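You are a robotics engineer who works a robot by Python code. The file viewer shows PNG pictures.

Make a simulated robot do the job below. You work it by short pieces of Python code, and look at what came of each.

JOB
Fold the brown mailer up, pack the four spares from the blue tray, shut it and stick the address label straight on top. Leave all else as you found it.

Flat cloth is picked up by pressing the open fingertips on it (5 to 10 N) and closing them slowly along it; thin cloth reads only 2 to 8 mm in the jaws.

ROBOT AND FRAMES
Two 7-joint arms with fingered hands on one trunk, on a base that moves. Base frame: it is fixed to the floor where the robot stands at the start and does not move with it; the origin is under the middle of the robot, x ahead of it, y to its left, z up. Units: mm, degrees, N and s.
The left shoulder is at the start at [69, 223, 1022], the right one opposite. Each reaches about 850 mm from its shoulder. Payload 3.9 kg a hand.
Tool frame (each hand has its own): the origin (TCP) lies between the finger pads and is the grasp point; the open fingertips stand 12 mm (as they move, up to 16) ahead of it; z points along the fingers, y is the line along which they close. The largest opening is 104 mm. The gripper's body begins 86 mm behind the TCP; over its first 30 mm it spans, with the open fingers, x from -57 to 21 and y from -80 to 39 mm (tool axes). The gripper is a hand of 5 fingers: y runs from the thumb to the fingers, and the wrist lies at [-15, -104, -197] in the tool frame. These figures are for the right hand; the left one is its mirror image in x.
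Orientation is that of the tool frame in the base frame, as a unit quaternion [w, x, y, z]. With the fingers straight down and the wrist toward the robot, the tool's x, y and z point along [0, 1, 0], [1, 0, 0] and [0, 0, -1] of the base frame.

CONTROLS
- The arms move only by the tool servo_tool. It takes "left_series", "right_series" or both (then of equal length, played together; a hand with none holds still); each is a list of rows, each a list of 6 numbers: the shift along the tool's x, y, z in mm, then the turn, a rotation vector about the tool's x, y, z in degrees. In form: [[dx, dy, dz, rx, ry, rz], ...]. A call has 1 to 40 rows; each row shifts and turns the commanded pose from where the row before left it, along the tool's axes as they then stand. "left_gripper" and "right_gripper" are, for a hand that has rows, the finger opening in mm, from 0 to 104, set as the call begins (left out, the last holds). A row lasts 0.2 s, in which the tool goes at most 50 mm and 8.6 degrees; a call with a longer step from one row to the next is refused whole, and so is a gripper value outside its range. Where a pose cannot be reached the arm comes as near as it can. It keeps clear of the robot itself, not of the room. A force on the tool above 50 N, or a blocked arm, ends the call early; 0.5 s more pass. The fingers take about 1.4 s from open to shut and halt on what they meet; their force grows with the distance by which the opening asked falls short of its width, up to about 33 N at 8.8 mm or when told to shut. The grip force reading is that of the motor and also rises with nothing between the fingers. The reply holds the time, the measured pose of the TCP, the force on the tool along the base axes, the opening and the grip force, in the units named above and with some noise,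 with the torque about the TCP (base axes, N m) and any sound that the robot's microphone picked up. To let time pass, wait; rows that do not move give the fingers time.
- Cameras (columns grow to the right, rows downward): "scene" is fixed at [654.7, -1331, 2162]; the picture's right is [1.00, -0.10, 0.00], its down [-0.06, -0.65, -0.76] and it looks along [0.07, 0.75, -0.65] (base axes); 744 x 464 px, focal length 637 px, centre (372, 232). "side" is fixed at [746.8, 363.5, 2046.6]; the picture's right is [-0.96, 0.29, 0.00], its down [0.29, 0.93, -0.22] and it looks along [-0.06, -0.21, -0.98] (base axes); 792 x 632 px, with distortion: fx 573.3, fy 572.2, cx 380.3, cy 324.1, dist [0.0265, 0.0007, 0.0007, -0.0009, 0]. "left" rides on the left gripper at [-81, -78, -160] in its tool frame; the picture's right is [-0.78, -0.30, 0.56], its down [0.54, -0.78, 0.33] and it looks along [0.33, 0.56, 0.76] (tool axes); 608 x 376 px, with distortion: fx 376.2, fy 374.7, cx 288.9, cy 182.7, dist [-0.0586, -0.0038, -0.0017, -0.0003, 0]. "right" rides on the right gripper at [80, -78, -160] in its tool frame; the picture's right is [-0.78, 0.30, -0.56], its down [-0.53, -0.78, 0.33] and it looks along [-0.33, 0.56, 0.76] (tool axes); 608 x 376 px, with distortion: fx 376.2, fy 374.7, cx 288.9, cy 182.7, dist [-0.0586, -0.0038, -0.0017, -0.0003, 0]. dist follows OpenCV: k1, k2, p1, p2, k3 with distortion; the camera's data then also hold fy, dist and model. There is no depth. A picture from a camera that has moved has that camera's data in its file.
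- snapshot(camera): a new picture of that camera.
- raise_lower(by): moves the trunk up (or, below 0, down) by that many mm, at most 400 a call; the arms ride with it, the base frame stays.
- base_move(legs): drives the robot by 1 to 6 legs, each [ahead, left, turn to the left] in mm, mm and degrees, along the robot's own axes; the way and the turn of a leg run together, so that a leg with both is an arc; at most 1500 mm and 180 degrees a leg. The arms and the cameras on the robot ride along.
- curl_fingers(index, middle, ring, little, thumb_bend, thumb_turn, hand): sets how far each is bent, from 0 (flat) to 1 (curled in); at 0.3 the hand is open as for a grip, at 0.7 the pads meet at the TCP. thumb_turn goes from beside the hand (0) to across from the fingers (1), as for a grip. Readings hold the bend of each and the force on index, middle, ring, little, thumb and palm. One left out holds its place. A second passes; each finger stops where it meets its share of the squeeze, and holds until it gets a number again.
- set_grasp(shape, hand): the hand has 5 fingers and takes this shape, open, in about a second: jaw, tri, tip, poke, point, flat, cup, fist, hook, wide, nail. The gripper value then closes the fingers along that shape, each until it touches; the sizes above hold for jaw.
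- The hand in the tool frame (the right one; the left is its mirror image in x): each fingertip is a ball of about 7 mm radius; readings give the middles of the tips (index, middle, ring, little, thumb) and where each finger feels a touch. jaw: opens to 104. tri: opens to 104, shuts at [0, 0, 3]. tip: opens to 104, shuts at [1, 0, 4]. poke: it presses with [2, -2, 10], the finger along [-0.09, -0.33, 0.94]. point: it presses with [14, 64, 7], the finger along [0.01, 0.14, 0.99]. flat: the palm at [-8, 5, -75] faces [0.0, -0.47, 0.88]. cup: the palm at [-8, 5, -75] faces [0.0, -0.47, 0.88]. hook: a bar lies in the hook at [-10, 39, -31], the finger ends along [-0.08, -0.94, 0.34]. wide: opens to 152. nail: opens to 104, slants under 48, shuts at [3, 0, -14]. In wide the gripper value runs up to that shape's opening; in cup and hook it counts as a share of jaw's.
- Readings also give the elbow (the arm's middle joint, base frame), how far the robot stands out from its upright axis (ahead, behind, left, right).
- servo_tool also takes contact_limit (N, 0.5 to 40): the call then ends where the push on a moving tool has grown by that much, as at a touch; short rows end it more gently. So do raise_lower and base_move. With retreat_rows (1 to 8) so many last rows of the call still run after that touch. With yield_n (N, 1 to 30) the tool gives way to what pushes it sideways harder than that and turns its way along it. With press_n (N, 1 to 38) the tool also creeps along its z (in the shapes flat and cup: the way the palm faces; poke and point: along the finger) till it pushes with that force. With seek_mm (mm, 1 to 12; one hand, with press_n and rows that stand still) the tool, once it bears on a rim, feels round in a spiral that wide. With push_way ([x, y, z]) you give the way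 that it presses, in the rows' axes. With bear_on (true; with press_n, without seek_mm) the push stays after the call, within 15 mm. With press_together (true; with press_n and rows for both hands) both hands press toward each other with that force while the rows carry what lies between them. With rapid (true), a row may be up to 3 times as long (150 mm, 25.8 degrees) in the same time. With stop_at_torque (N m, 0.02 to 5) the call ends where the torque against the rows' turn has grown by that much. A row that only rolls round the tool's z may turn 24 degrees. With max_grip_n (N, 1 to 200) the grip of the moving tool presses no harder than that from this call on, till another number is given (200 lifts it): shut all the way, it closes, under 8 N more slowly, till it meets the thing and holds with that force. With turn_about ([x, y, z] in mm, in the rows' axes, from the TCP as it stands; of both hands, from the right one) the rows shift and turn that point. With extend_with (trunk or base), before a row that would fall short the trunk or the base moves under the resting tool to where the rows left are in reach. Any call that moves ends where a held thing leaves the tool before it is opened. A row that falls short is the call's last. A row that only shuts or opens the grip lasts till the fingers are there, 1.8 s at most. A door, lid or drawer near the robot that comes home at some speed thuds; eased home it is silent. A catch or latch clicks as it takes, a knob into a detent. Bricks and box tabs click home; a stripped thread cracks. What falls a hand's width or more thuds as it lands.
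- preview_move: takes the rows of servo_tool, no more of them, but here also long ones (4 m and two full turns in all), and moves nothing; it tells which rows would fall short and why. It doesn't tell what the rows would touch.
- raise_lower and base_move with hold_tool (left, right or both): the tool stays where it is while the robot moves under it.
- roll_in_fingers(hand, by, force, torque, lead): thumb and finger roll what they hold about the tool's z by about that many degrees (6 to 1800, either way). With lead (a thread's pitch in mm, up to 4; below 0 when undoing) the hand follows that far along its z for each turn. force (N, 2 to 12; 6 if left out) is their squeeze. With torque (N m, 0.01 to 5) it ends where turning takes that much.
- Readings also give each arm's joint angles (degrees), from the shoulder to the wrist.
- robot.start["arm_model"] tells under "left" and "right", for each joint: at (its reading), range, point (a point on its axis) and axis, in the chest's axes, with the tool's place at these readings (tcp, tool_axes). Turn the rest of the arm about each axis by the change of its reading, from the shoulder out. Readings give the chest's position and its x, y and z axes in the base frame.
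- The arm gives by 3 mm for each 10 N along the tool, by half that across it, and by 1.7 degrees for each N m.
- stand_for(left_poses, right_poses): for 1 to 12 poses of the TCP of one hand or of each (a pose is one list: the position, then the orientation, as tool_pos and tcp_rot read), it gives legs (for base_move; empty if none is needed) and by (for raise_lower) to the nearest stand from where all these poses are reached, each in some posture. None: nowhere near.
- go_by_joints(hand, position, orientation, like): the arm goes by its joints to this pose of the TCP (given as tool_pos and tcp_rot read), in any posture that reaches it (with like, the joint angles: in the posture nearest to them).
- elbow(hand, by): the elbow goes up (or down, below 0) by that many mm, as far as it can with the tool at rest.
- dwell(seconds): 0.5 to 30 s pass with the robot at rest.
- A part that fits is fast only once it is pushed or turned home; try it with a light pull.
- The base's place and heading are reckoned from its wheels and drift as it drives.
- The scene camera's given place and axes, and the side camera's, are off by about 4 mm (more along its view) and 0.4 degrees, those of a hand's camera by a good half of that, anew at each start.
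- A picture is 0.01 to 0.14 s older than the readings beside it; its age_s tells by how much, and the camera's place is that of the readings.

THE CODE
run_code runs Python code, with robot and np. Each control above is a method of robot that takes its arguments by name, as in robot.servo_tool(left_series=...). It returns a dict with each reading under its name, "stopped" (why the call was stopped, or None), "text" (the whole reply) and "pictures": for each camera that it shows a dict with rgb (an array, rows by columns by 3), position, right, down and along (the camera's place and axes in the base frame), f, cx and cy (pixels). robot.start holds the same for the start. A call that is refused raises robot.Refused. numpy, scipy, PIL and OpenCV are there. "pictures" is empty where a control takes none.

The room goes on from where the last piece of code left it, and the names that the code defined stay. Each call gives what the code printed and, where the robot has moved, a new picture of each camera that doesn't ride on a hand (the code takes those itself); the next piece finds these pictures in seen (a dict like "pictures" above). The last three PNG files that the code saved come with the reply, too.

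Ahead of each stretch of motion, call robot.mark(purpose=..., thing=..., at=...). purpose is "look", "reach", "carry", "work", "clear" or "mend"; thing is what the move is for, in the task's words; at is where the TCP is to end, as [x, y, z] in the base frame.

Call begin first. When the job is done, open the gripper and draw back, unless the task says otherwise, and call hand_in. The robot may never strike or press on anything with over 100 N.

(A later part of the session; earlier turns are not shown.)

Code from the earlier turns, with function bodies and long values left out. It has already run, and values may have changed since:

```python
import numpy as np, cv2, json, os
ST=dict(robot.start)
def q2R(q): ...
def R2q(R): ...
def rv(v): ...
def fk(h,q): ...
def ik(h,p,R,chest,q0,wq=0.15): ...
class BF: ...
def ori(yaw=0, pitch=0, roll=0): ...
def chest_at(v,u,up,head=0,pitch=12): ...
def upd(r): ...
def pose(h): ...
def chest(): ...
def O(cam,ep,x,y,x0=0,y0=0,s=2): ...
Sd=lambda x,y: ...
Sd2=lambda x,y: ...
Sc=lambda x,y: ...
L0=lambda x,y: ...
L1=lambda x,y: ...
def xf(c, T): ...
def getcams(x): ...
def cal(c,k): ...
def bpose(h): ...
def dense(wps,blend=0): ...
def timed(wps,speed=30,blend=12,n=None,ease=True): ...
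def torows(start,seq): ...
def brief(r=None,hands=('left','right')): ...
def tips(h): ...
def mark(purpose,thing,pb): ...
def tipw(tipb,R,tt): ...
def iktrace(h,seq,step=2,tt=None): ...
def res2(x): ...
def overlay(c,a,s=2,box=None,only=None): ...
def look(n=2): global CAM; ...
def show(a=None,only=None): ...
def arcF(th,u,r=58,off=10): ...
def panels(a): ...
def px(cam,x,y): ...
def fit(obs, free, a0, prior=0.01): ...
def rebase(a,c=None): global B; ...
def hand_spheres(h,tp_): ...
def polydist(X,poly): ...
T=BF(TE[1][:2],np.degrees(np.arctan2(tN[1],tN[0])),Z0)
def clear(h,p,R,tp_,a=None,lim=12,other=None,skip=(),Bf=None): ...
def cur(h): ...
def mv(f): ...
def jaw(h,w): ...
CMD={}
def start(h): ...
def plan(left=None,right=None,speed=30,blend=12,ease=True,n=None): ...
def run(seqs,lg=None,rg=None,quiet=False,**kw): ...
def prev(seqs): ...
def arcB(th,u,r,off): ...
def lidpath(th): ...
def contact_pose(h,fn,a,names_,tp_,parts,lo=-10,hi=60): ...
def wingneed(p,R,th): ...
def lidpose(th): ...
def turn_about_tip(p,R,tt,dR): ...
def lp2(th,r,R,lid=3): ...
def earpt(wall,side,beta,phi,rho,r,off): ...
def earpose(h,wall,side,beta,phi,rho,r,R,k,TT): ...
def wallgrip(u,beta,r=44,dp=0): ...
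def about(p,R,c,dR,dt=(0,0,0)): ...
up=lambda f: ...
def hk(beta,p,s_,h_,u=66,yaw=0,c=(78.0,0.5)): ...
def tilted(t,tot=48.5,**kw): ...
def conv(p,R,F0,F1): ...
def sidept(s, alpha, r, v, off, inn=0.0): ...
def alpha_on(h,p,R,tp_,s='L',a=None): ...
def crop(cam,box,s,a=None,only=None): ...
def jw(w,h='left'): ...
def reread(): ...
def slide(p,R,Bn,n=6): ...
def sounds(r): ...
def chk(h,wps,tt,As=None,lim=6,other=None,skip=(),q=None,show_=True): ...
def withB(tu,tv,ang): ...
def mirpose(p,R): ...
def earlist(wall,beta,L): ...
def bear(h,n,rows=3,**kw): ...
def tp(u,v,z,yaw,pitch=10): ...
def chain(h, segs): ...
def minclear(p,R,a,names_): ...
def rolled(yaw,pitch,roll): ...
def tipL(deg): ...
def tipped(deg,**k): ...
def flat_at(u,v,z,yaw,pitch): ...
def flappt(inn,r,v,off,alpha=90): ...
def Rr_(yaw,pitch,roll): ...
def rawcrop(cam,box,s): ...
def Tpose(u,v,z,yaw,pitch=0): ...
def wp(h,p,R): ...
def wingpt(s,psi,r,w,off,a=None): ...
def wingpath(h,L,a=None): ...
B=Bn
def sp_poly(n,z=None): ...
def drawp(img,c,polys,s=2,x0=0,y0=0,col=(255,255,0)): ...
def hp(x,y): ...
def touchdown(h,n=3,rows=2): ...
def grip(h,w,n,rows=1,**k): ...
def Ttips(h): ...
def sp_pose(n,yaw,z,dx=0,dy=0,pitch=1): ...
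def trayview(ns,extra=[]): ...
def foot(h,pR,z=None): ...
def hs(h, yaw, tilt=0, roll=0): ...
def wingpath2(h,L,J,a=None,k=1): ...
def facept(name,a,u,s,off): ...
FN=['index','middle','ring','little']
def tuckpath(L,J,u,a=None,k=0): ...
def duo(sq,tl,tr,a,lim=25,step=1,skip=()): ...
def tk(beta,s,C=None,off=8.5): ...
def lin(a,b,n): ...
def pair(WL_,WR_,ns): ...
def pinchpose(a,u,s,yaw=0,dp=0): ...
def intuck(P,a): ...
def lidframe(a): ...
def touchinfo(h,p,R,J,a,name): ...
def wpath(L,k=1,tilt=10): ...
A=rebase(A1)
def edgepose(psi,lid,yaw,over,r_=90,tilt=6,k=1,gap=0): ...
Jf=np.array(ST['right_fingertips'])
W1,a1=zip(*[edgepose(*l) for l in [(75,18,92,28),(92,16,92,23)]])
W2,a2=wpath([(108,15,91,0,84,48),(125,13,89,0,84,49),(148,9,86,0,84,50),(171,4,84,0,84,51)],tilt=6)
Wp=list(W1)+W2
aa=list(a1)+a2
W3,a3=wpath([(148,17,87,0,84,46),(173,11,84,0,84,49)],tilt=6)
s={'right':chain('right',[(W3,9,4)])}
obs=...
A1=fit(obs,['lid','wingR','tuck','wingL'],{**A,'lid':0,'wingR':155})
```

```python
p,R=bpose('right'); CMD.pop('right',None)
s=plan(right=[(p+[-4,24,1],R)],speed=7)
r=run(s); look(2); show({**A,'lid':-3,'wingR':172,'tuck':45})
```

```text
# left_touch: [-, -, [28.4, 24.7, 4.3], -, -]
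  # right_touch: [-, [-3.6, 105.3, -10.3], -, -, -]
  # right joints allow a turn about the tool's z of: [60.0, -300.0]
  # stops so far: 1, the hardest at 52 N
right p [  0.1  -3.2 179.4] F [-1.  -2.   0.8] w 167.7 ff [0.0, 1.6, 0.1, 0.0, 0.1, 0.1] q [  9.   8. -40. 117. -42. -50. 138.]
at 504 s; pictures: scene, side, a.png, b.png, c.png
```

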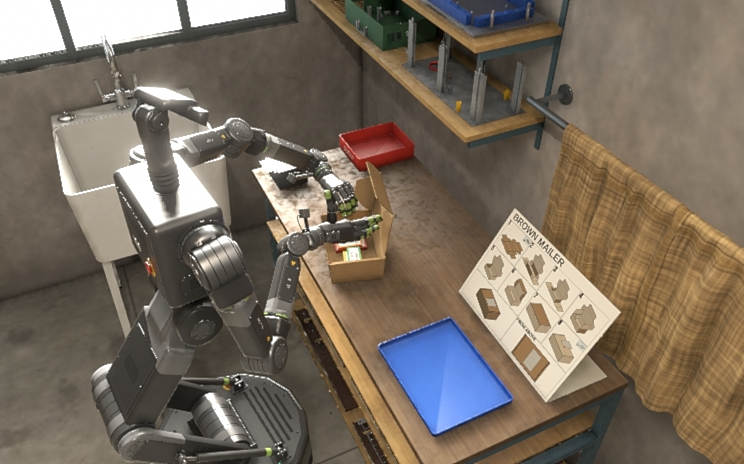

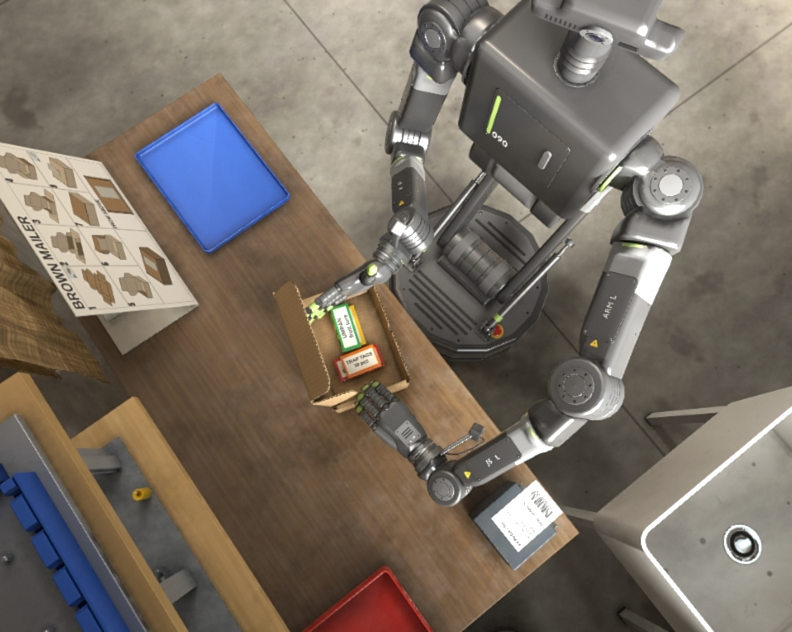

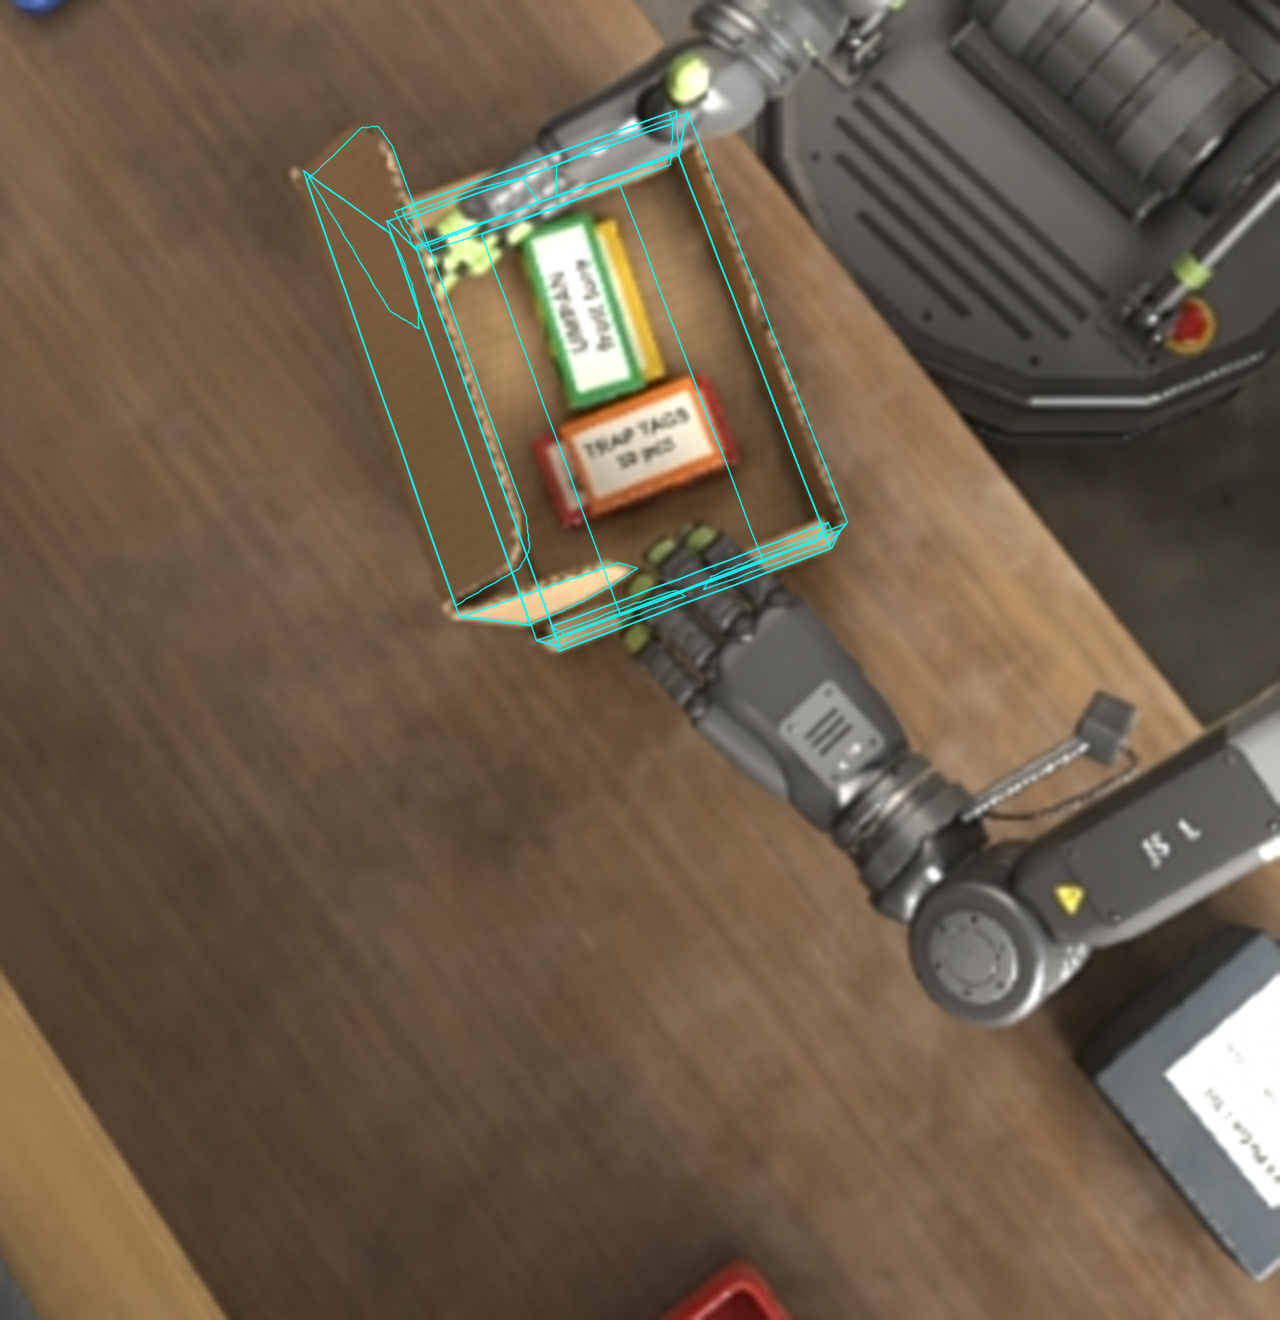

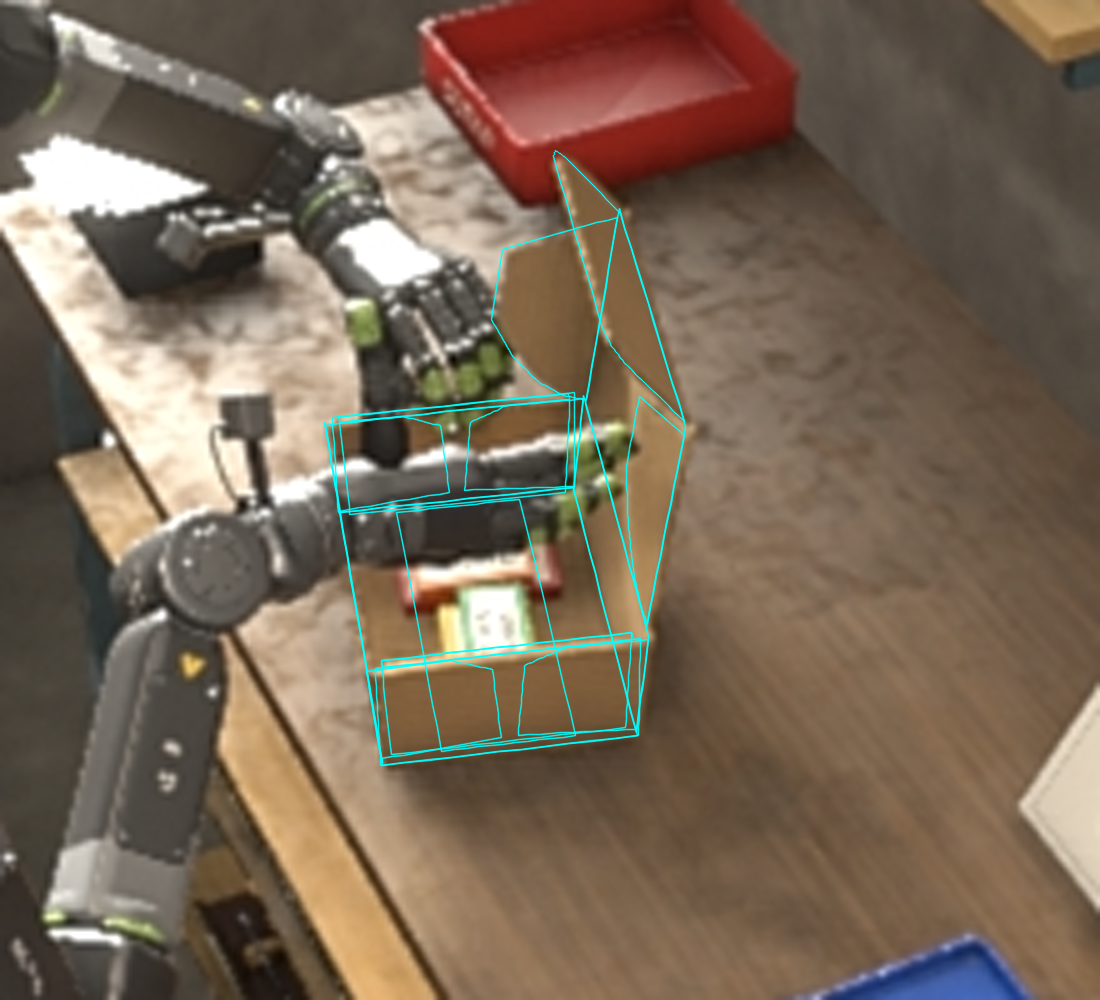

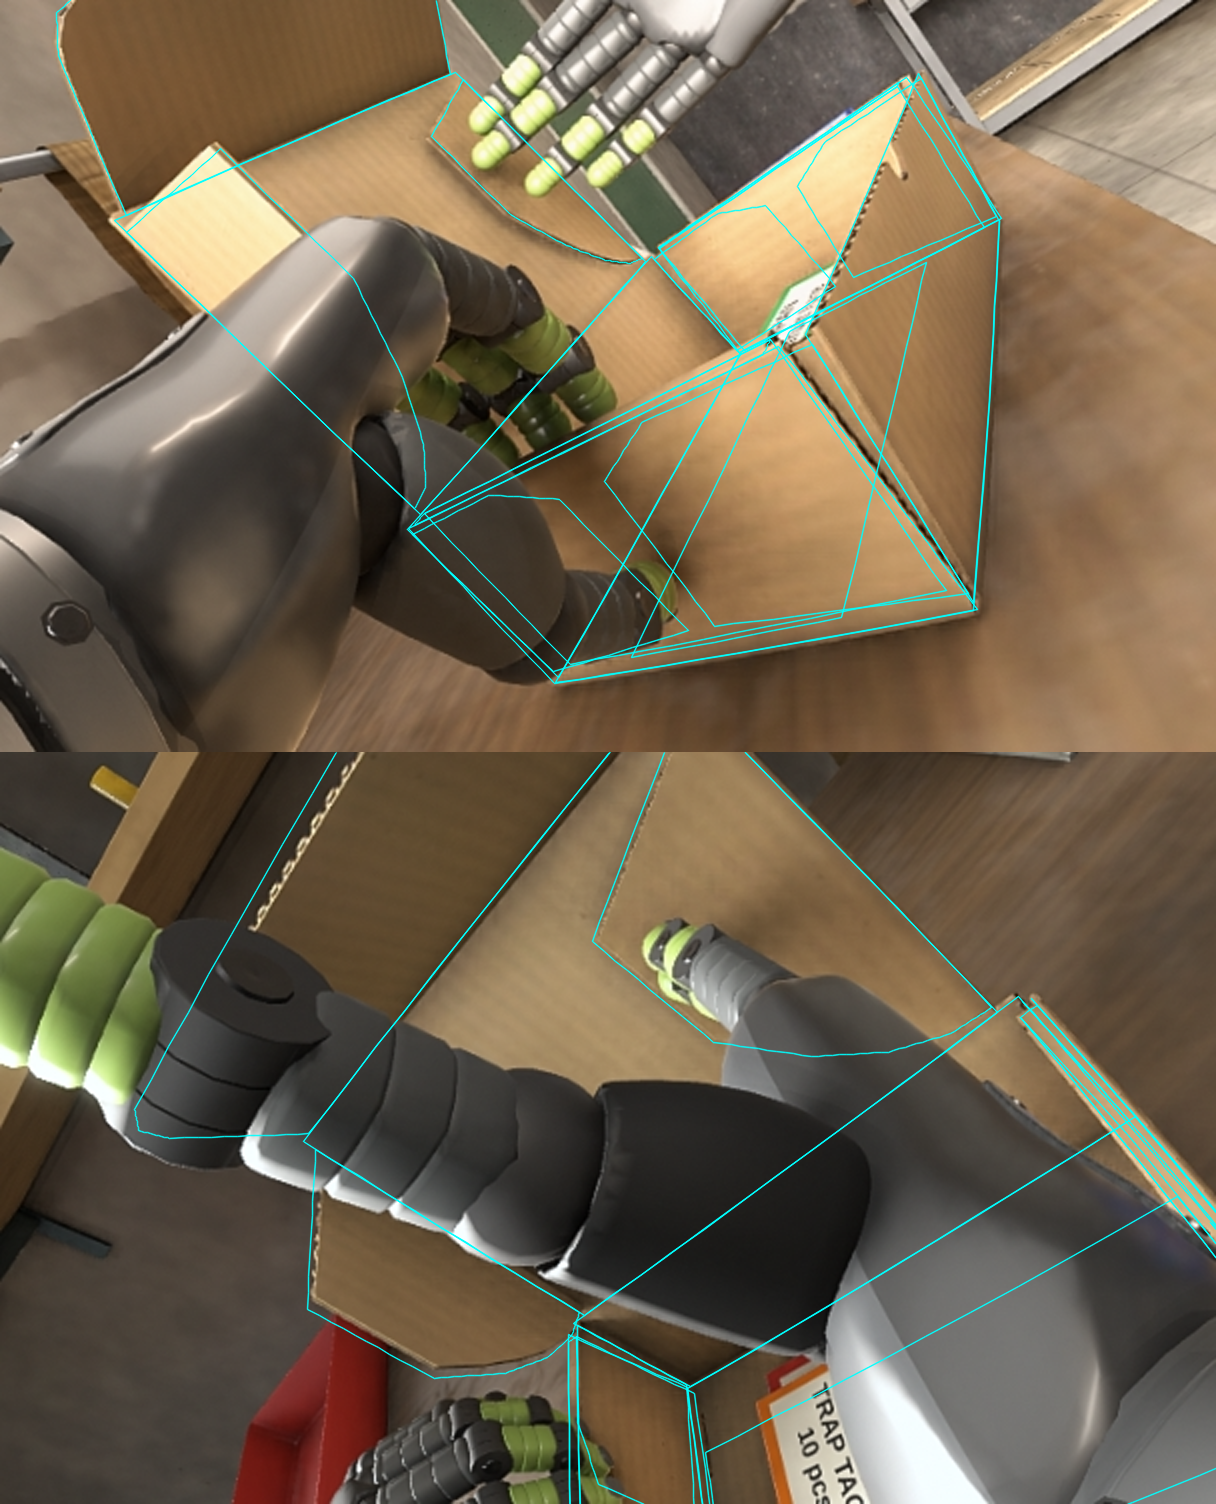

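```python
A.update(lid=8,tuck=45,wingR=90,wingL=90)
print('L tips',tips('left').round(1)); JL=np.array(ST['left_fingertips']); print(JL)
def Lpose(u,v,yaw=-90,pitch=42,roll=0,z=85.5,k=0): return tipw([u,v,z],ori(yaw,pitch,roll),JL[k])
sched=[(10,45),(25,54),(40,68),(55,85),(64,100),(68,101),(73,99),(80,93)]
def Lclear(pR):
    nm,C_,r_=hand_spheres('left',JL); X=C_@pR[1].T+pR[0]; out=[]
    for l,t in sched:
        pn=panels({**A,'lid':l,'tuck':t}); d={n:(polydist(X,pn[n])-r_-1.5).min() for n in('wingL','lid','tuck')}; n=min(d,key=d.get); out.append('%s%.0f'%(n[0],d[n]))
    return out
print('now',Lclear(bpose('left')))
for u,v,pitch in [(-116,-8,42),(-116,-30,42),(-116,-50,42),(-116,-30,52),(-116,-8,55)]:
    w=Lpose(u,v,pitch=pitch); print(u,v,pitch,w[0].round(),Lclear(w)); chk('left',[w],JL,None,lim=25)
J8=jw(80,'right'); print(J8)
def closepose(lid,th,s_,yaw,pitch,u=-10,J=J8,k=1):
    a_={**A,'lid':lid,'tuck':th}; R=ori(yaw,pitch)
    w,off=contact_pose('right',lambda off:tipw(facept('tuck',a_,u,s_,off),R,J[k]),a_,['tuck'],J,FN,lo=0,hi=40)
    return w,a_,off
for yaw in(0,12):
    Wc=[closepose(l,t,46,yaw,p_) for (l,t),p_ in zip(sched[:7],[25,25,25,27,30,30,30])]
    print([w[2] for w in Wc])
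    chk('right',[w[0] for w in Wc],J8,[w[1] for w in Wc],lim=10,other=('left',*Lpose(-116,-30),JL),q=np.array([54,25,-67,126,-29,-91,68.]))
```

```text
L tips [[ -98.6   -4.1   79.2]
 [-104.4   11.2   78.8]
 [-113.    26.3   82.1]
 [-124.8   36.8   93. ]
 [-138.7  -12.9   41.7]]
[[ -5.7  27.4   3.4]
 [ 10.6  27.2   4.2]
 [ 27.9  27.6   0.5]
 [ 42.3  29.8 -12. ]
 [  0.5 -27.8   2.9]]
now ['w-1', 'w-9', 'w-9', 'w-9', 'w-9', 'w-9', 'l-9', 'l-11']
-116 -8 42 [-139.   -2.   70.] ['w2', 'w-2', 'w-2', 'w-2', 'w-2', 'w-2', 'l-2', 'l-1']
0 [-139   -2   70] q [  72   12 -100    7  -11  104   60] err 20 8 elb [-175 -269  272] {}
-116 -30 42 [-139.  -24.   70.] ['w12', 'w2', 'w-2', 'w-2', 'w-2', 'w-2', 'w-2', 'w-1']
0 [-139  -24   70] q [ 71  13 -99   7 -13 108  60] err 13 5 elb [-178 -272  268] {}
-116 -50 42 [-139.  -44.   70.] ['w23', 'w7', 'w0', 'w-2', 'w-2', 'w-2', 'w-2', 'l-2']
0 [-139  -44   70] q [ 70  13 -98   8 -13 110  60] err 7 3 elb [-181 -276  264] {}
-116 -30 52 [-136.  -24.   66.] ['w15', 'w6', 'w1', 'w-1', 'w-1', 'w-1', 'w-1', 'w-1']
0 [-136  -24   66] q [ 68  13 -98   7  -5 109  60] err 22 9 elb [-179 -281  252] {}
-116 -8 55 [-135.   -2.   65.] ['w8', 'w3', 'w-1', 'w-1', 'w-1', 'w-1', 'w-1', 'w-1']
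0 [-135   -2   65] q [ 67  13 -97   7  -4 106  61] err 30 12 elb [-176 -279  251] {}
[[  5.6  46.8   3.8]
 [-11.2  47.8   4.9]
 [-27.1  47.3  -0.6]
 [-43.6  47.5 -14.7]
 [  0.1 -48.1   3.1]]
[np.float64(9.0), np.float64(8.5), np.float64(8.5), np.float64(9.0), np.float64(8.5), np.float64(9.0), np.float64(9.0)]
0 [-22  -5 246] q [  47  -15  -48  100  -38 -114   49] err 0 0 elb [ 214 -168  174] {'index_tip/tuck': 0, 'middle_tip/tuck': 0, 'ring_tip/tuck': 2, 'little_tip/tuck': 8, 'index/tuck': 9}
1 [-22 -56 222] q [  36  -20  -51  103  -50 -113   46] err 0 0 elb [ 208 -225  143] {'index_tip/tuck': 0, 'middle_tip/tuck': 0, 'ring_tip/tuck': 3}
2 [-22 -95 181] q [  26  -21  -55  104  -57 -110   49] err 0 0 elb [ 221 -273  116] {'index_tip/tuck': 0, 'middle_tip/tuck': 0, 'ring_tip/tuck': 5}
3 [ -22 -115  129] q [  17  -19  -59  102  -62 -104   56] err 0 0 elb [ 248 -306   93] {'middle_tip/tuck': 0, 'index_tip/tuck': 1, 'ring_tip/tuck': 5}
4 [ -22 -113   94] q [ 14 -17 -60  98 -65 -99  62] err 0 0 elb [ 267 -314   83] {'middle_tip/tuck': -1, 'index_tip/tuck': 1, 'ring_tip/tuck': 4, 'middle/tuck': 9}
5 [ -22 -115   83] q [ 13 -16 -60  97 -65 -98  64] err 0 0 elb [ 271 -318   81] {'middle_tip/tuck': 0, 'index_tip/tuck': 2, 'ring_tip/tuck': 4, 'middle/tuck': 8}
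6 [ -22 -118   70] q [ 12 -16 -61  96 -65 -97  66] err 0 0 elb [ 276 -321   79] {'middle_tip/tuck': 0, 'index_tip/tuck': 2, 'ring_tip/tuck': 4, 'index_tip/front': 6, 'middle_tip/front': 6, 'middle/tuck': 6}
[np.float64(11.5), np.float64(9.5), np.float64(8.5), np.float64(9.0), np.float64(8.5), np.float64(9.0), np.float64(8.5)]
0 [-12  -5 248] q [  48   -6  -49  109  -24 -111   47] err 0 0 elb [ 252 -139  171] {'index_tip/tuck': 0, 'middle_tip/tuck': 2, 'ring_tip/tuck': 6, 'index/tuck': 9}
1 [-12 -57 223] q [  35  -14  -50  113  -39 -110   41] err 0 0 elb [ 238 -208  130] {'index_tip/tuck': 0, 'middle_tip/tuck': 1, 'ring_tip/tuck': 5}
2 [-12 -96 181] q [  24  -15  -55  115  -48 -105   42] err 0 0 elb [ 252 -263  100] {'middle_tip/tuck': 0, 'index_tip/tuck': 1, 'ring_tip/tuck': 4}
3 [ -12 -116  129] q [ 15 -13 -59 112 -55 -97  49] err 0 0 elb [ 285 -299   78] {'middle_tip/tuck': 0, 'ring_tip/tuck': 3, 'index_tip/tuck': 4}
4 [ -12 -115   94] q [ 12  -9 -60 109 -58 -91  55] err 0 0 elb [ 308 -307   69] {'middle_tip/tuck': 0, 'ring_tip/tuck': 1, 'index_tip/tuck': 4, 'little_tip/tuck': 8, 'middle/tuck': 9}
5 [ -12 -116   83] q [ 11  -9 -60 108 -58 -90  57] err 0 0 elb [ 313 -311   67] {'middle_tip/tuck': 0, 'ring_tip/tuck': 1, 'index_tip/tuck': 5, 'little_tip/tuck': 7, 'middle/tuck': 8, 'ring/tuck': 10}
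6 [ -12 -119   70] q [ 10  -8 -61 106 -59 -89  59] err 0 0 elb [ 318 -314   65] {'ring_tip/tuck': 0, 'middle_tip/tuck': 0, 'index_tip/front': 4, 'index_tip/tuck': 4, 'middle_tip/front': 6, 'little_tip/tuck': 6}
at 504 s; pictures: none, as the robot has not moved
```

```python
Jn=np.array(ST['right_fingertips']); p,R=bpose('right')
Wr,ar=wpath([(148,2,86,0,84,52),(122,6,86,0,84,54),(98,8,84,0,84,57)],tilt=6)
Wr.append((Wr[-1][0]+[16,-12,0],hs('right',80,8,8)))
q=chk('right',Wr,Jn,ar+[A],lim=8)
piv=tips('left')[2]*[1,1,0]
def yawed(d):  # box pose after turning by d about the left ring finger
    c=piv-rv([0,0,d])@piv; return {**A,'yaw':d,'du':c[0],'dv':c[1]}
def frontpush(d,off=None,u=86,z=58,yaw=None,pitch=22):
    a_=yawed(d); Rz=rv([0,0,d]); c=np.array([a_['du'],a_['dv'],0]); R=ori(18 if yaw is None else yaw,pitch)
    fn=lambda o:tipw(c+Rz@np.array([u,-81-o,z]),R,J8[1])
    w,o=contact_pose('right',fn,a_,['front'],J8,FN,lo=0,hi=50)
    return (w if off is None else fn(o+off)),a_,o
Wf=[frontpush(0,14)]+[frontpush(d) for d in(0,7,14,21)]
print([w[2] for w in Wf])
Wm=(np.array([105,-118,150.]),ori(22,28,-25))
q=chk('right',[Wm]+[w[0] for w in Wf],J8,[A]+[w[1] for w in Wf],lim=14,q=q)
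# closing reach from the restored pose
B0=B; A0=dict(A); A=rebase(yawed(21)); print(T.l(B.o))
for yaw,ps in((0,[30,30,30,30,30,30,30]),(10,[35,35,35,35,35,35,35])):
    Wc=[closepose(l,t,46,yaw,p_,u=0) for (l,t),p_ in zip(sched[:7],ps)]
    chk('right',[w[0] for w in Wc],J8,[w[1] for w in Wc],lim=4,q=np.array([54,25,-67,126,-29,-91,68.]))
for v in(-8,-30): chk('left',[Lpose(-116,v,yaw=-88)],JL,None,lim=25)
B=B0; A=A0
```

```text
148 off 8.5 [ 16. -33. 173.] [('middle_tip', np.float64(-0.5), 'r84 w52'), ('index_tip', np.float64(9.7), 'r96 w51'), ('ring_tip', np.float64(9.8), 'r57 w55')]
122 off 8.5 [ 34. -54. 170.] [('middle_tip', np.float64(-0.5), 'r84 w54'), ('ring_tip', np.float64(8.5), 'r58 w63'), ('middle_tip', np.float64(8.5), 'r84 w60')]
98 off 8.5 [ 59. -66. 168.] [('middle_tip', np.float64(-0.5), 'r84 w57'), ('ring_tip', np.float64(5.4), 'r58 w69'), ('middle_tip', np.float64(5.5), 'r85 w66')]
0 [ 16 -33 173] q [  0   3 -38 121 -49 -47 136] err 0 0 elb [ 401 -333   54] {'middle_tip/wingR': 0}
1 [ 34 -54 170] q [ -6   3 -38 125 -51 -45 135] err 0 0 elb [ 417 -363   55] {'middle_tip/wingR': 0}
2 [ 59 -66 168] q [-12   5 -35 129 -47 -41 131] err 0 0 elb [ 441 -387   59] {'middle_tip/wingR': 0, 'ring_tip/wingR': 5, 'index_tip/wingR': 7}
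3 [ 75 -78 168] q [-11  11 -35 136 -34 -48 118] err 0 0 elb [ 470 -365   62] {'middle_tip/wingR': 1, 'index_tip/wingR': 6}
[np.float64(12.5), np.float64(12.5), np.float64(11.5), np.float64(11.5), np.float64(11.5)]
0 [ 105 -118  150] q [  0  -7 -55 133 -63 -91  10] err 0 0 elb [ 348 -357   58] {}
1 [  90 -155   45] q [-10   2 -53 128 -54 -80  47] err 0 0 elb [ 419 -388   57] {'little_tip/front': 14, 'ring_tip/front': 14, 'little_tip/frontR': 14}
2 [  90 -141   45] q [ -7   4 -52 128 -51 -81  47] err 0 0 elb [ 419 -372   55] {'little_tip/front': 0, 'ring_tip/front': 0, 'little_tip/frontR': 0, 'middle/front': 1, 'middle_tip/front': 1, 'ring/front': 2}
3 [ 103 -115   45] q [ -5   6 -48 129 -46 -80  46] err 0 0 elb [ 429 -354   55] {'middle/front': 0, 'middle_tip/front': 0, 'ring_tip/front': 1, 'little_tip/front': 3, 'ring/front': 3, 'little_tip/frontR': 3}
4 [112 -88  45] q [ -3   9 -44 129 -41 -79  45] err 0 0 elb [ 437 -335   56] {'middle/front': 0, 'middle_tip/front': 0, 'ring_tip/front': 3, 'ring/front': 5, 'index_tip/front': 5, 'little_tip/front': 7}
5 [119 -61  45] q [  0  11 -41 128 -35 -78  44] err 0 0 elb [ 442 -315   57] {'middle/front': 0, 'middle_tip/front': 0, 'index_tip/front': 3, 'ring_tip/front': 5, 'index/front': 5, 'ring/front': 6}
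frame [774.  144.5 823.7] 25.1
[587.5 180.5   0. ]
0 [-12  -4 243] q [  57   11  -58  112   -5 -100   59] err 0 0 elb [ 263 -224  208] {'index_tip/tuck': 0, 'middle_tip/tuck': 0, 'ring_tip/tuck': 2}
1 [-12 -54 218] q [  40    3  -51  120  -22 -101   46] err 0 0 elb [ 224 -286  134] {'index_tip/tuck': 0, 'middle_tip/tuck': 0, 'ring_tip/tuck': 3}
2 [-12 -93 177] q [ 24  -1 -50 124 -35 -95  40] err 0 0 elb [ 207 -361   86] {'index_tip/tuck': 0, 'middle_tip/tuck': 0}
3 [ -12 -114  127] q [ 14   1 -52 124 -41 -87  44] err 0 0 elb [ 221 -414   66] {'middle_tip/tuck': 0, 'index_tip/tuck': 1}
4 [ -12 -114   94] q [ 11   3 -52 120 -43 -82  48] err 0 0 elb [ 233 -430   61] {'middle_tip/tuck': 0, 'index_tip/tuck': 2}
5 [ -12 -115   83] q [ 10   4 -53 119 -44 -80  50] err 0 0 elb [ 237 -435   60] {'middle_tip/tuck': 0, 'index_tip/tuck': 2}
6 [ -12 -118   70] q [  9   5 -53 118 -45 -79  51] err 0 0 elb [ 242 -442   59] {'middle_tip/tuck': 0, 'index_tip/tuck': 2}
0 [ -5  -2 240] q [ 57  20 -61 117  -2 -86  60] err 0 0 elb [ 316 -232  213] {'index_tip/tuck': 0, 'middle_tip/tuck': 2}
1 [ -5 -53 215] q [ 44  17 -57 126 -12 -91  54] err 0 0 elb [ 299 -273  155] {'index_tip/tuck': 0, 'middle_tip/tuck': 1}
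2 [ -4 -93 173] q [ 27  13 -54 129 -25 -86  46] err 0 0 elb [ 281 -348   95] {'middle_tip/tuck': 0, 'index_tip/tuck': 1, 'ring_tip/tuck': 4}
3 [  -4 -114  123] q [ 15  13 -53 128 -34 -76  47] err 0 0 elb [ 286 -408   71] {'middle_tip/tuck': 0, 'ring_tip/tuck': 3, 'index_tip/tuck': 3}
4 [  -4 -113   90] q [ 11  14 -53 124 -37 -70  50] err 0 0 elb [ 292 -429   67] {'middle_tip/tuck': 0, 'ring_tip/tuck': 2}
5 [  -4 -114   79] q [ 10  14 -53 123 -39 -68  51] err 0 0 elb [ 294 -437   65] {'middle_tip/tuck': 0, 'ring_tip/tuck': 2}
6 [  -4 -118   66] q [  8  14 -53 122 -40 -67  53] err 0 0 elb [ 297 -444   65] {'middle_tip/tuck': 0, 'ring_tip/tuck': 2}
0 [-139   -3   70] q [ 70  31 -97  44  -5  74  67] err 0 0 elb [-379 -268  275] {}
0 [-139  -25   70] q [ 70  36 -97  54  -5  69  66] err 0 0 elb [-403 -284  280] {}
at 504 s; pictures: none, as the robot has not moved
```

```python
CMD.pop('right',None); p,R=bpose('right')
mark('clear','right wing of the lid',Wr[-1][0])
s={'right':chain('right',[([(p+[0,2,0],R)],7,0),(Wr,17,5)])}; print(len(s['right']))
r=run(s); look(2); show(A)
```

```text
12
  # left_touch: [-, [13.4, 21.3, 1.6], [27.1, 25.9, 2.6], -, -]
  # right joints allow a turn about the tool's z of: [80.0, -300.0]
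  # stops so far: 1, the hardest at 52 N
right p [ 74.3 -77.7 168.1] F [1.  0.  0.4] w 167.8 ff [0.0, 0.1, 0.0, 0.0, 0.1, 0.0] q [ -3.  22. -43. 137. -38. -56. 132.]
at 507 s; pictures: scene, side, a.png, b.png, c.png
```

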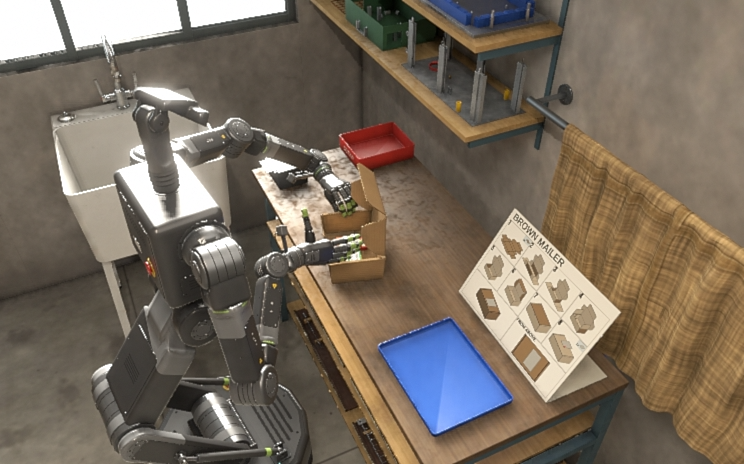

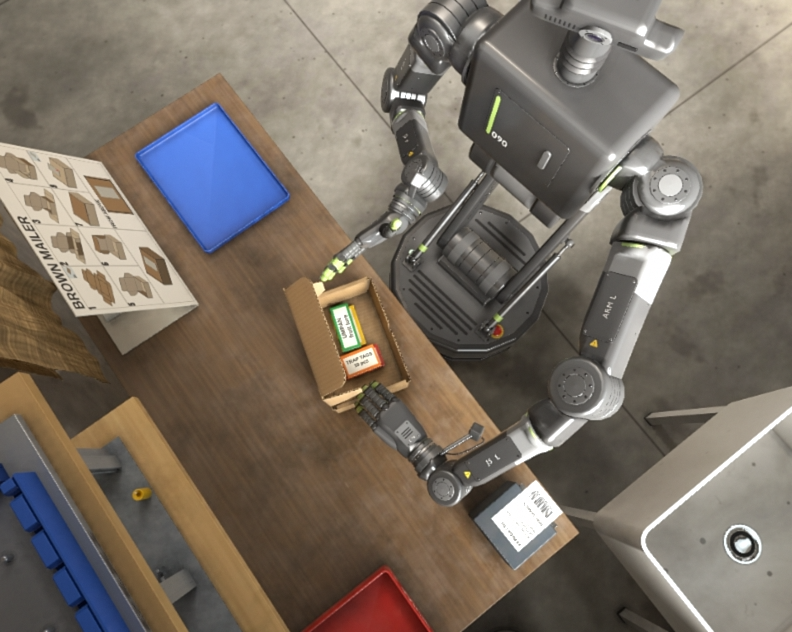

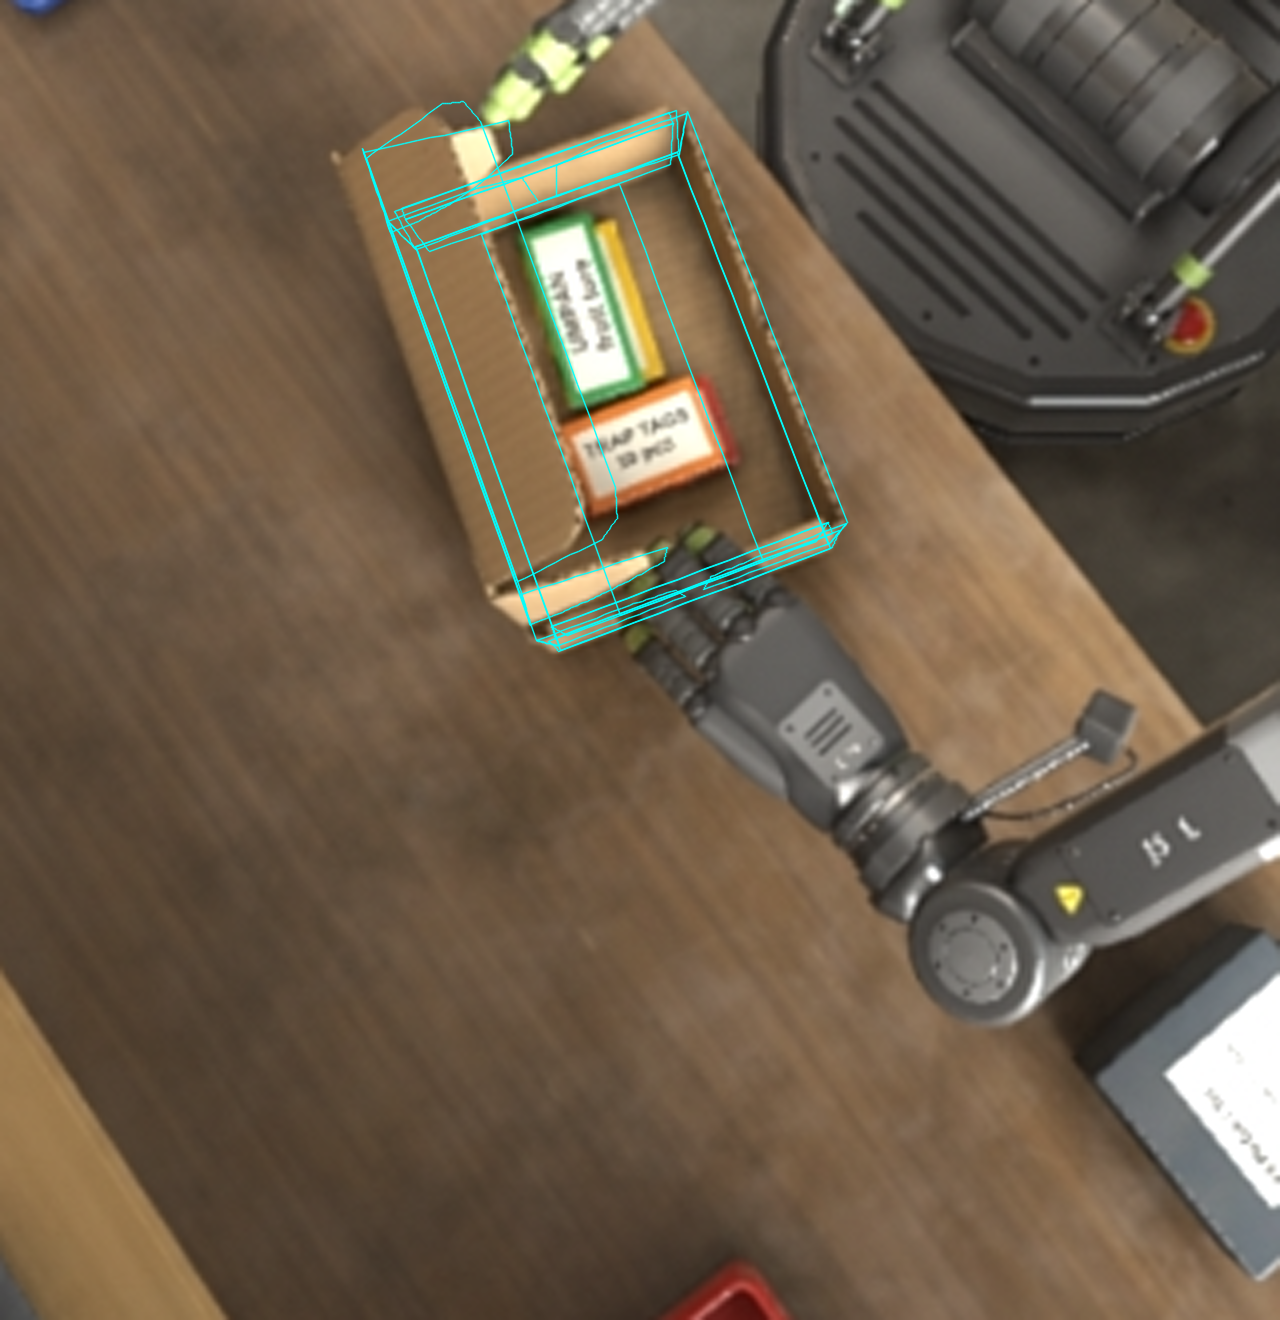

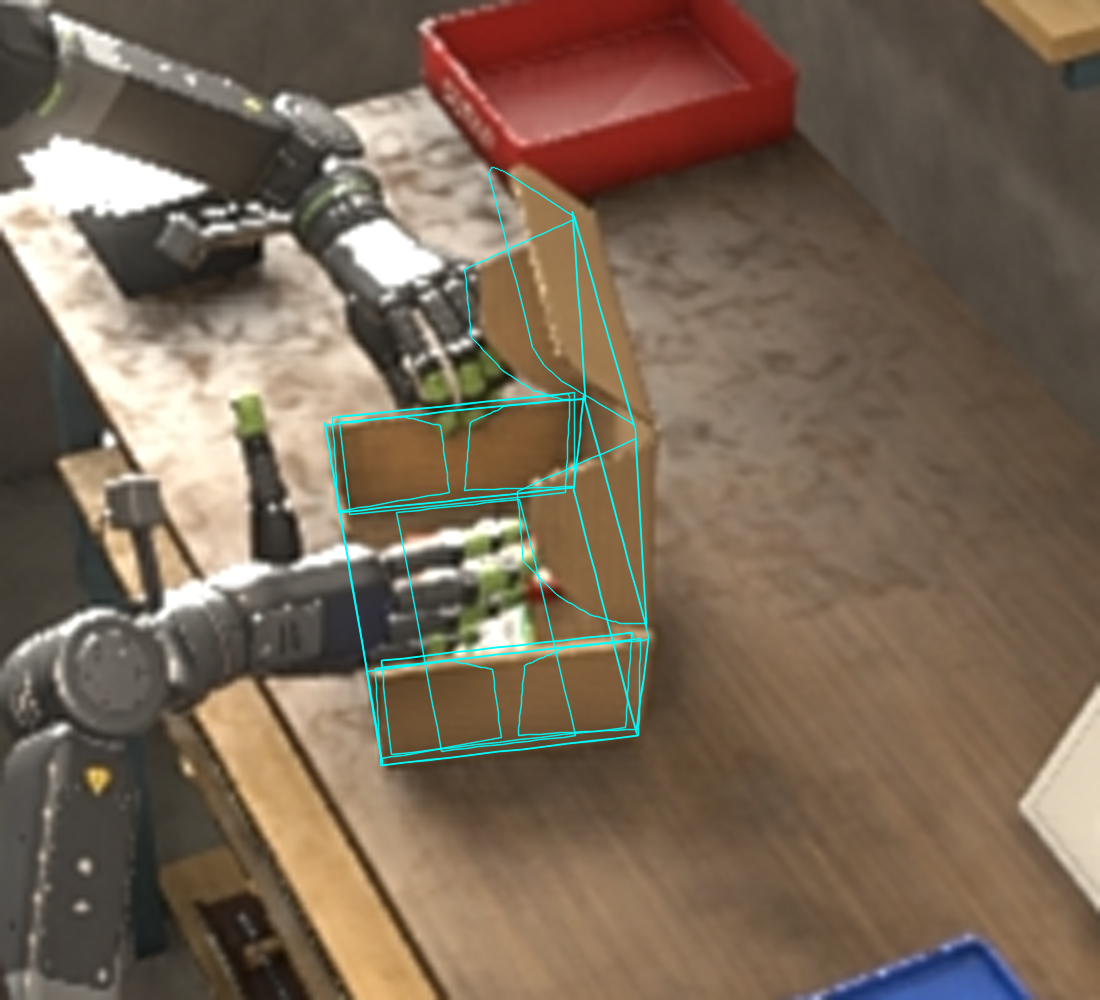

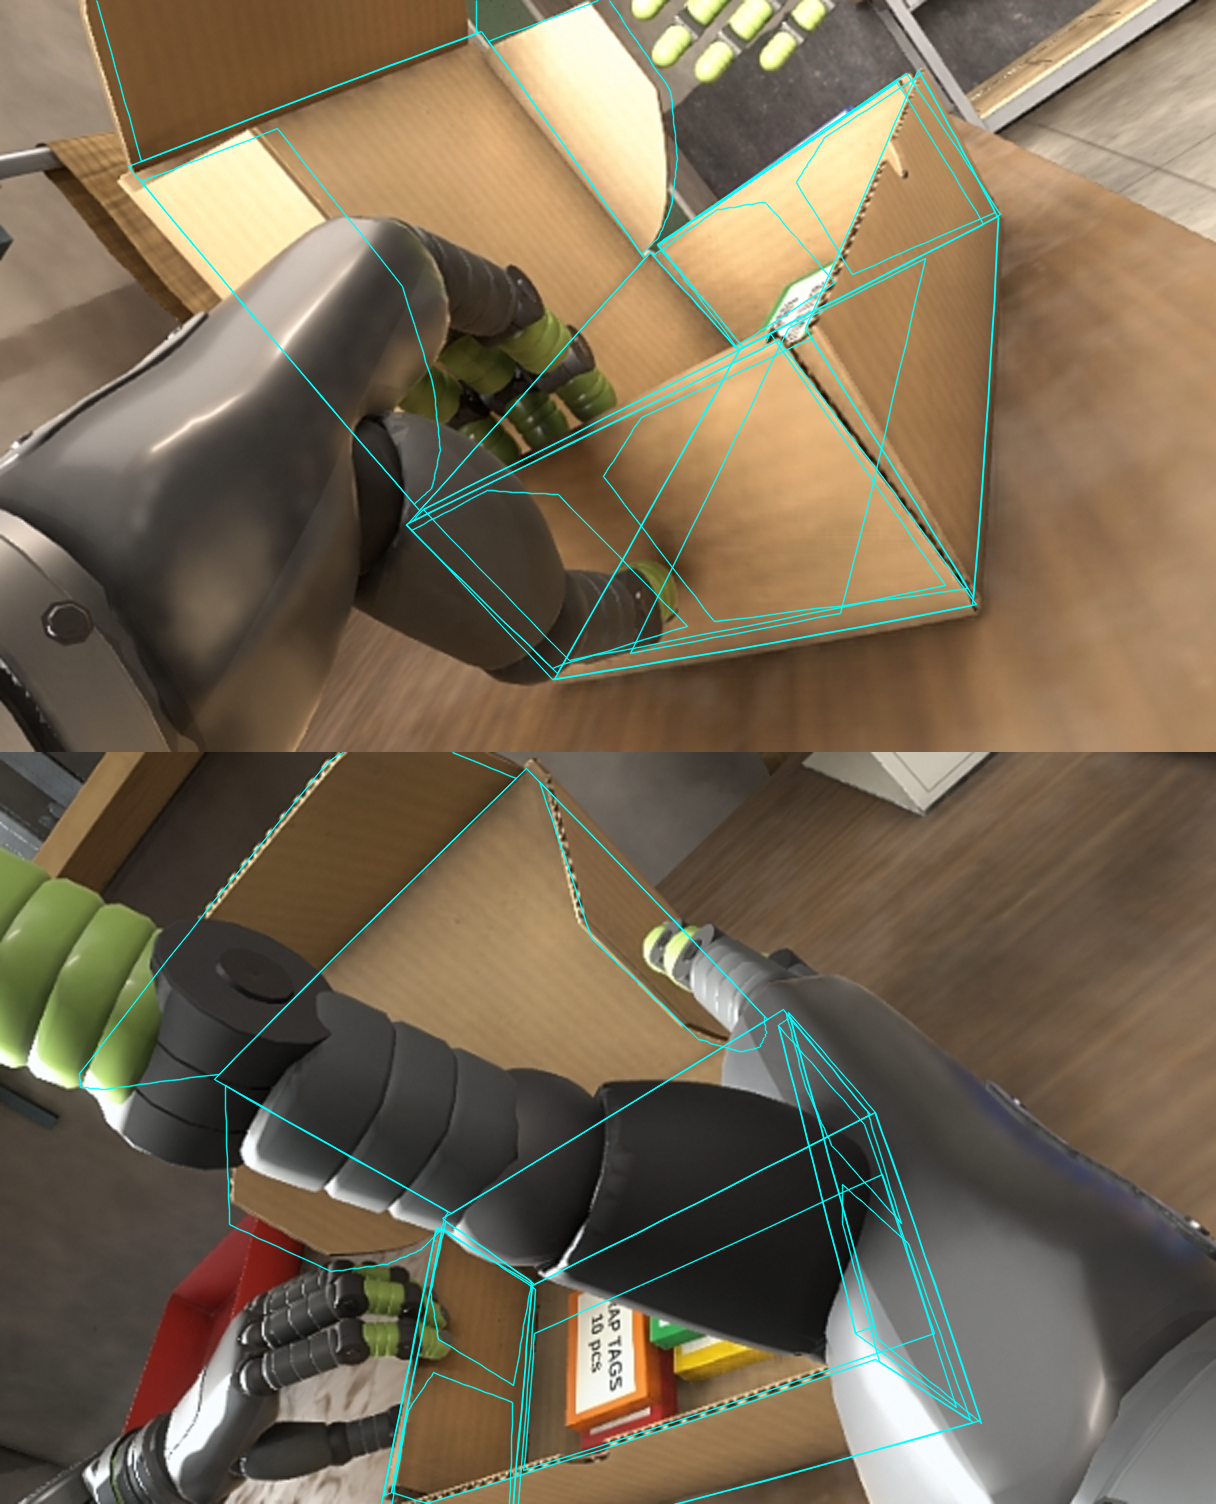

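```python
A.update(lid=3.5,tuck=46,wingR=90)
CMD.pop('right',None)
Wm=(np.array([92,-135,135.]),ori(22,34,-38))
s=plan(right=[Wm,Wf[0][0]],speed=34,blend=25); print(len(s['right']))
for i in range(0,len(s['right']),2):
    print(i,s['right'][i][0].round(),clear('right',*s['right'][i],Jn if i<5 else J8,A,lim=14,other=cur('left')), clear('right',*s['right'][i],jw(104,'right'),A,lim=10))
prev(s)
```

```text
26
0 [ 75. -79. 167.] {'middle_tip/wingR': 1, 'index_tip/wingR': 9} {}
2 [ 76. -84. 164.] {'middle_tip/wingR': 3, 'index_tip/wingR': 11} {}
4 [ 78. -91. 161.] {'middle_tip/wingR': 8} {}
6 [ 80. -97. 157.] {} {}
8 [  82. -103.  153.] {} {}
10 [  84. -110.  150.] {} {}
12 [  86. -116.  146.] {} {}
14 [  88. -122.  142.] {} {}
16 [  90. -128.  139.] {} {}
18 [  92. -135.  132.] {} {}
20 [  91. -141.  106.] {} {}
22 [  90. -148.   76.] {} {}
24 [  90. -154.   50.] {'little_tip/front': 13, 'ring_tip/front': 13} {'ring_tip/front': -3, 'middle_tip/front': 3}
every row is in reach
at 507 s; pictures: scene, side
```

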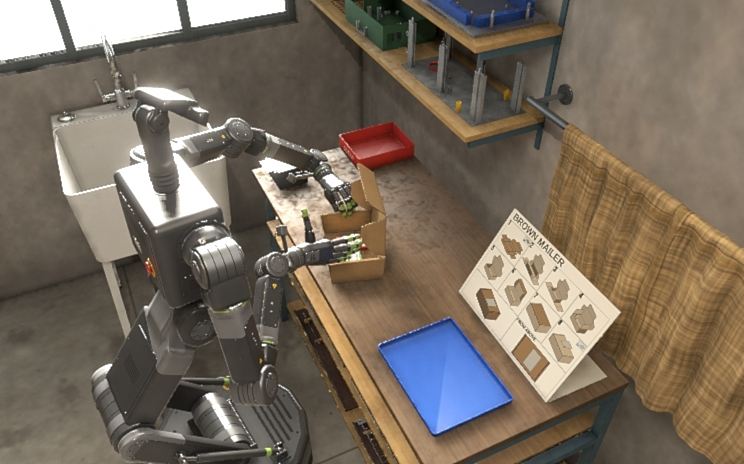

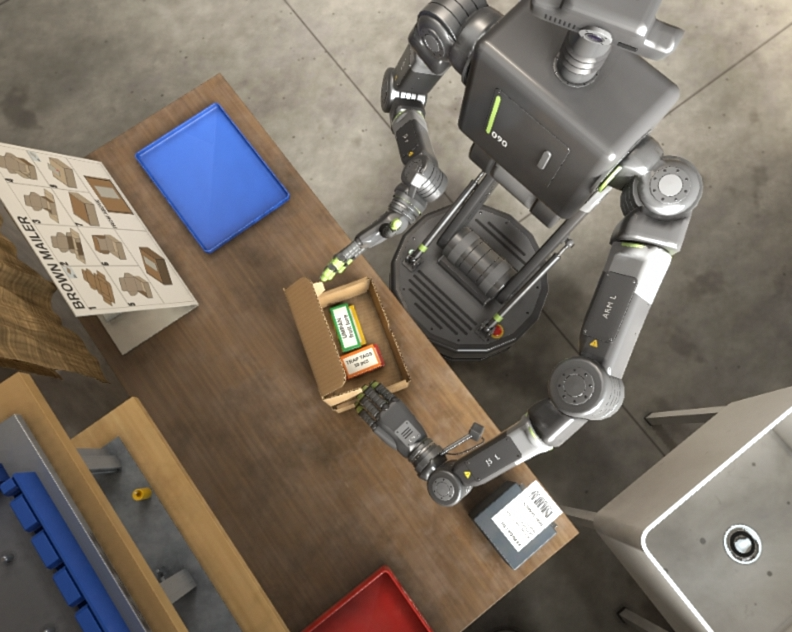

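```python
p,R=bpose('right')
s=plan(right=[(p+[3,-22,-2],hs('right',80,10,16)),Wm,(Wf[0][0][0]+[0,-2,0],Wf[0][0][1])],speed=36,blend=22); print(len(s['right']))
mark('mend','mailer: nudge it back square',Wf[-1][0][0])
r=run(s,rg=80,max_grip_n=200); brief(None,['left']); print(np.array(ST['right_fingertips'])); print(clear(*cur('right'),A,lim=25))
look(1); show(A)
```

```text
25
  # left_touch: [-, [12.9, 22.1, 1.8], [27.5, 25.9, 3.6], -, -]
  # right joints allow a turn about the tool's z of: [10.0, -330.0]
  # stops so far: 1, the hardest at 52 N
right p [  89.6 -155.9   43.4] F [ 0.4  0.4 -0.4] w 81.1 ff [0.1, 0.0, 0.1, 0.1, 0.0, 0.0] q [  1.  10. -62. 128. -50. -91.  56.]
left p [-121.7   -7.1   62.4] F [ 0.2  1.2 16.6] w 38.7 ff [0.0, 1.2, 17.8, 0.0, 0.1, 0.0] q [  77.   27. -122.   42.   19.   76.   56.]
[[  6.8  46.6   4. ]
 [-11.6  46.9   3.4]
 [-28.1  47.6   0.1]
 [-41.6  44.3 -12.6]
 [ -0.5 -47.9   3. ]]
{'ring_tip/front': 14, 'ring/front': 15, 'middle/front': 16, 'middle_tip/front': 16, 'ring_tip/frontR': 17, 'little_tip/front': 18}
at 512 s; pictures: scene, side, a.png, b.png, c.png
```

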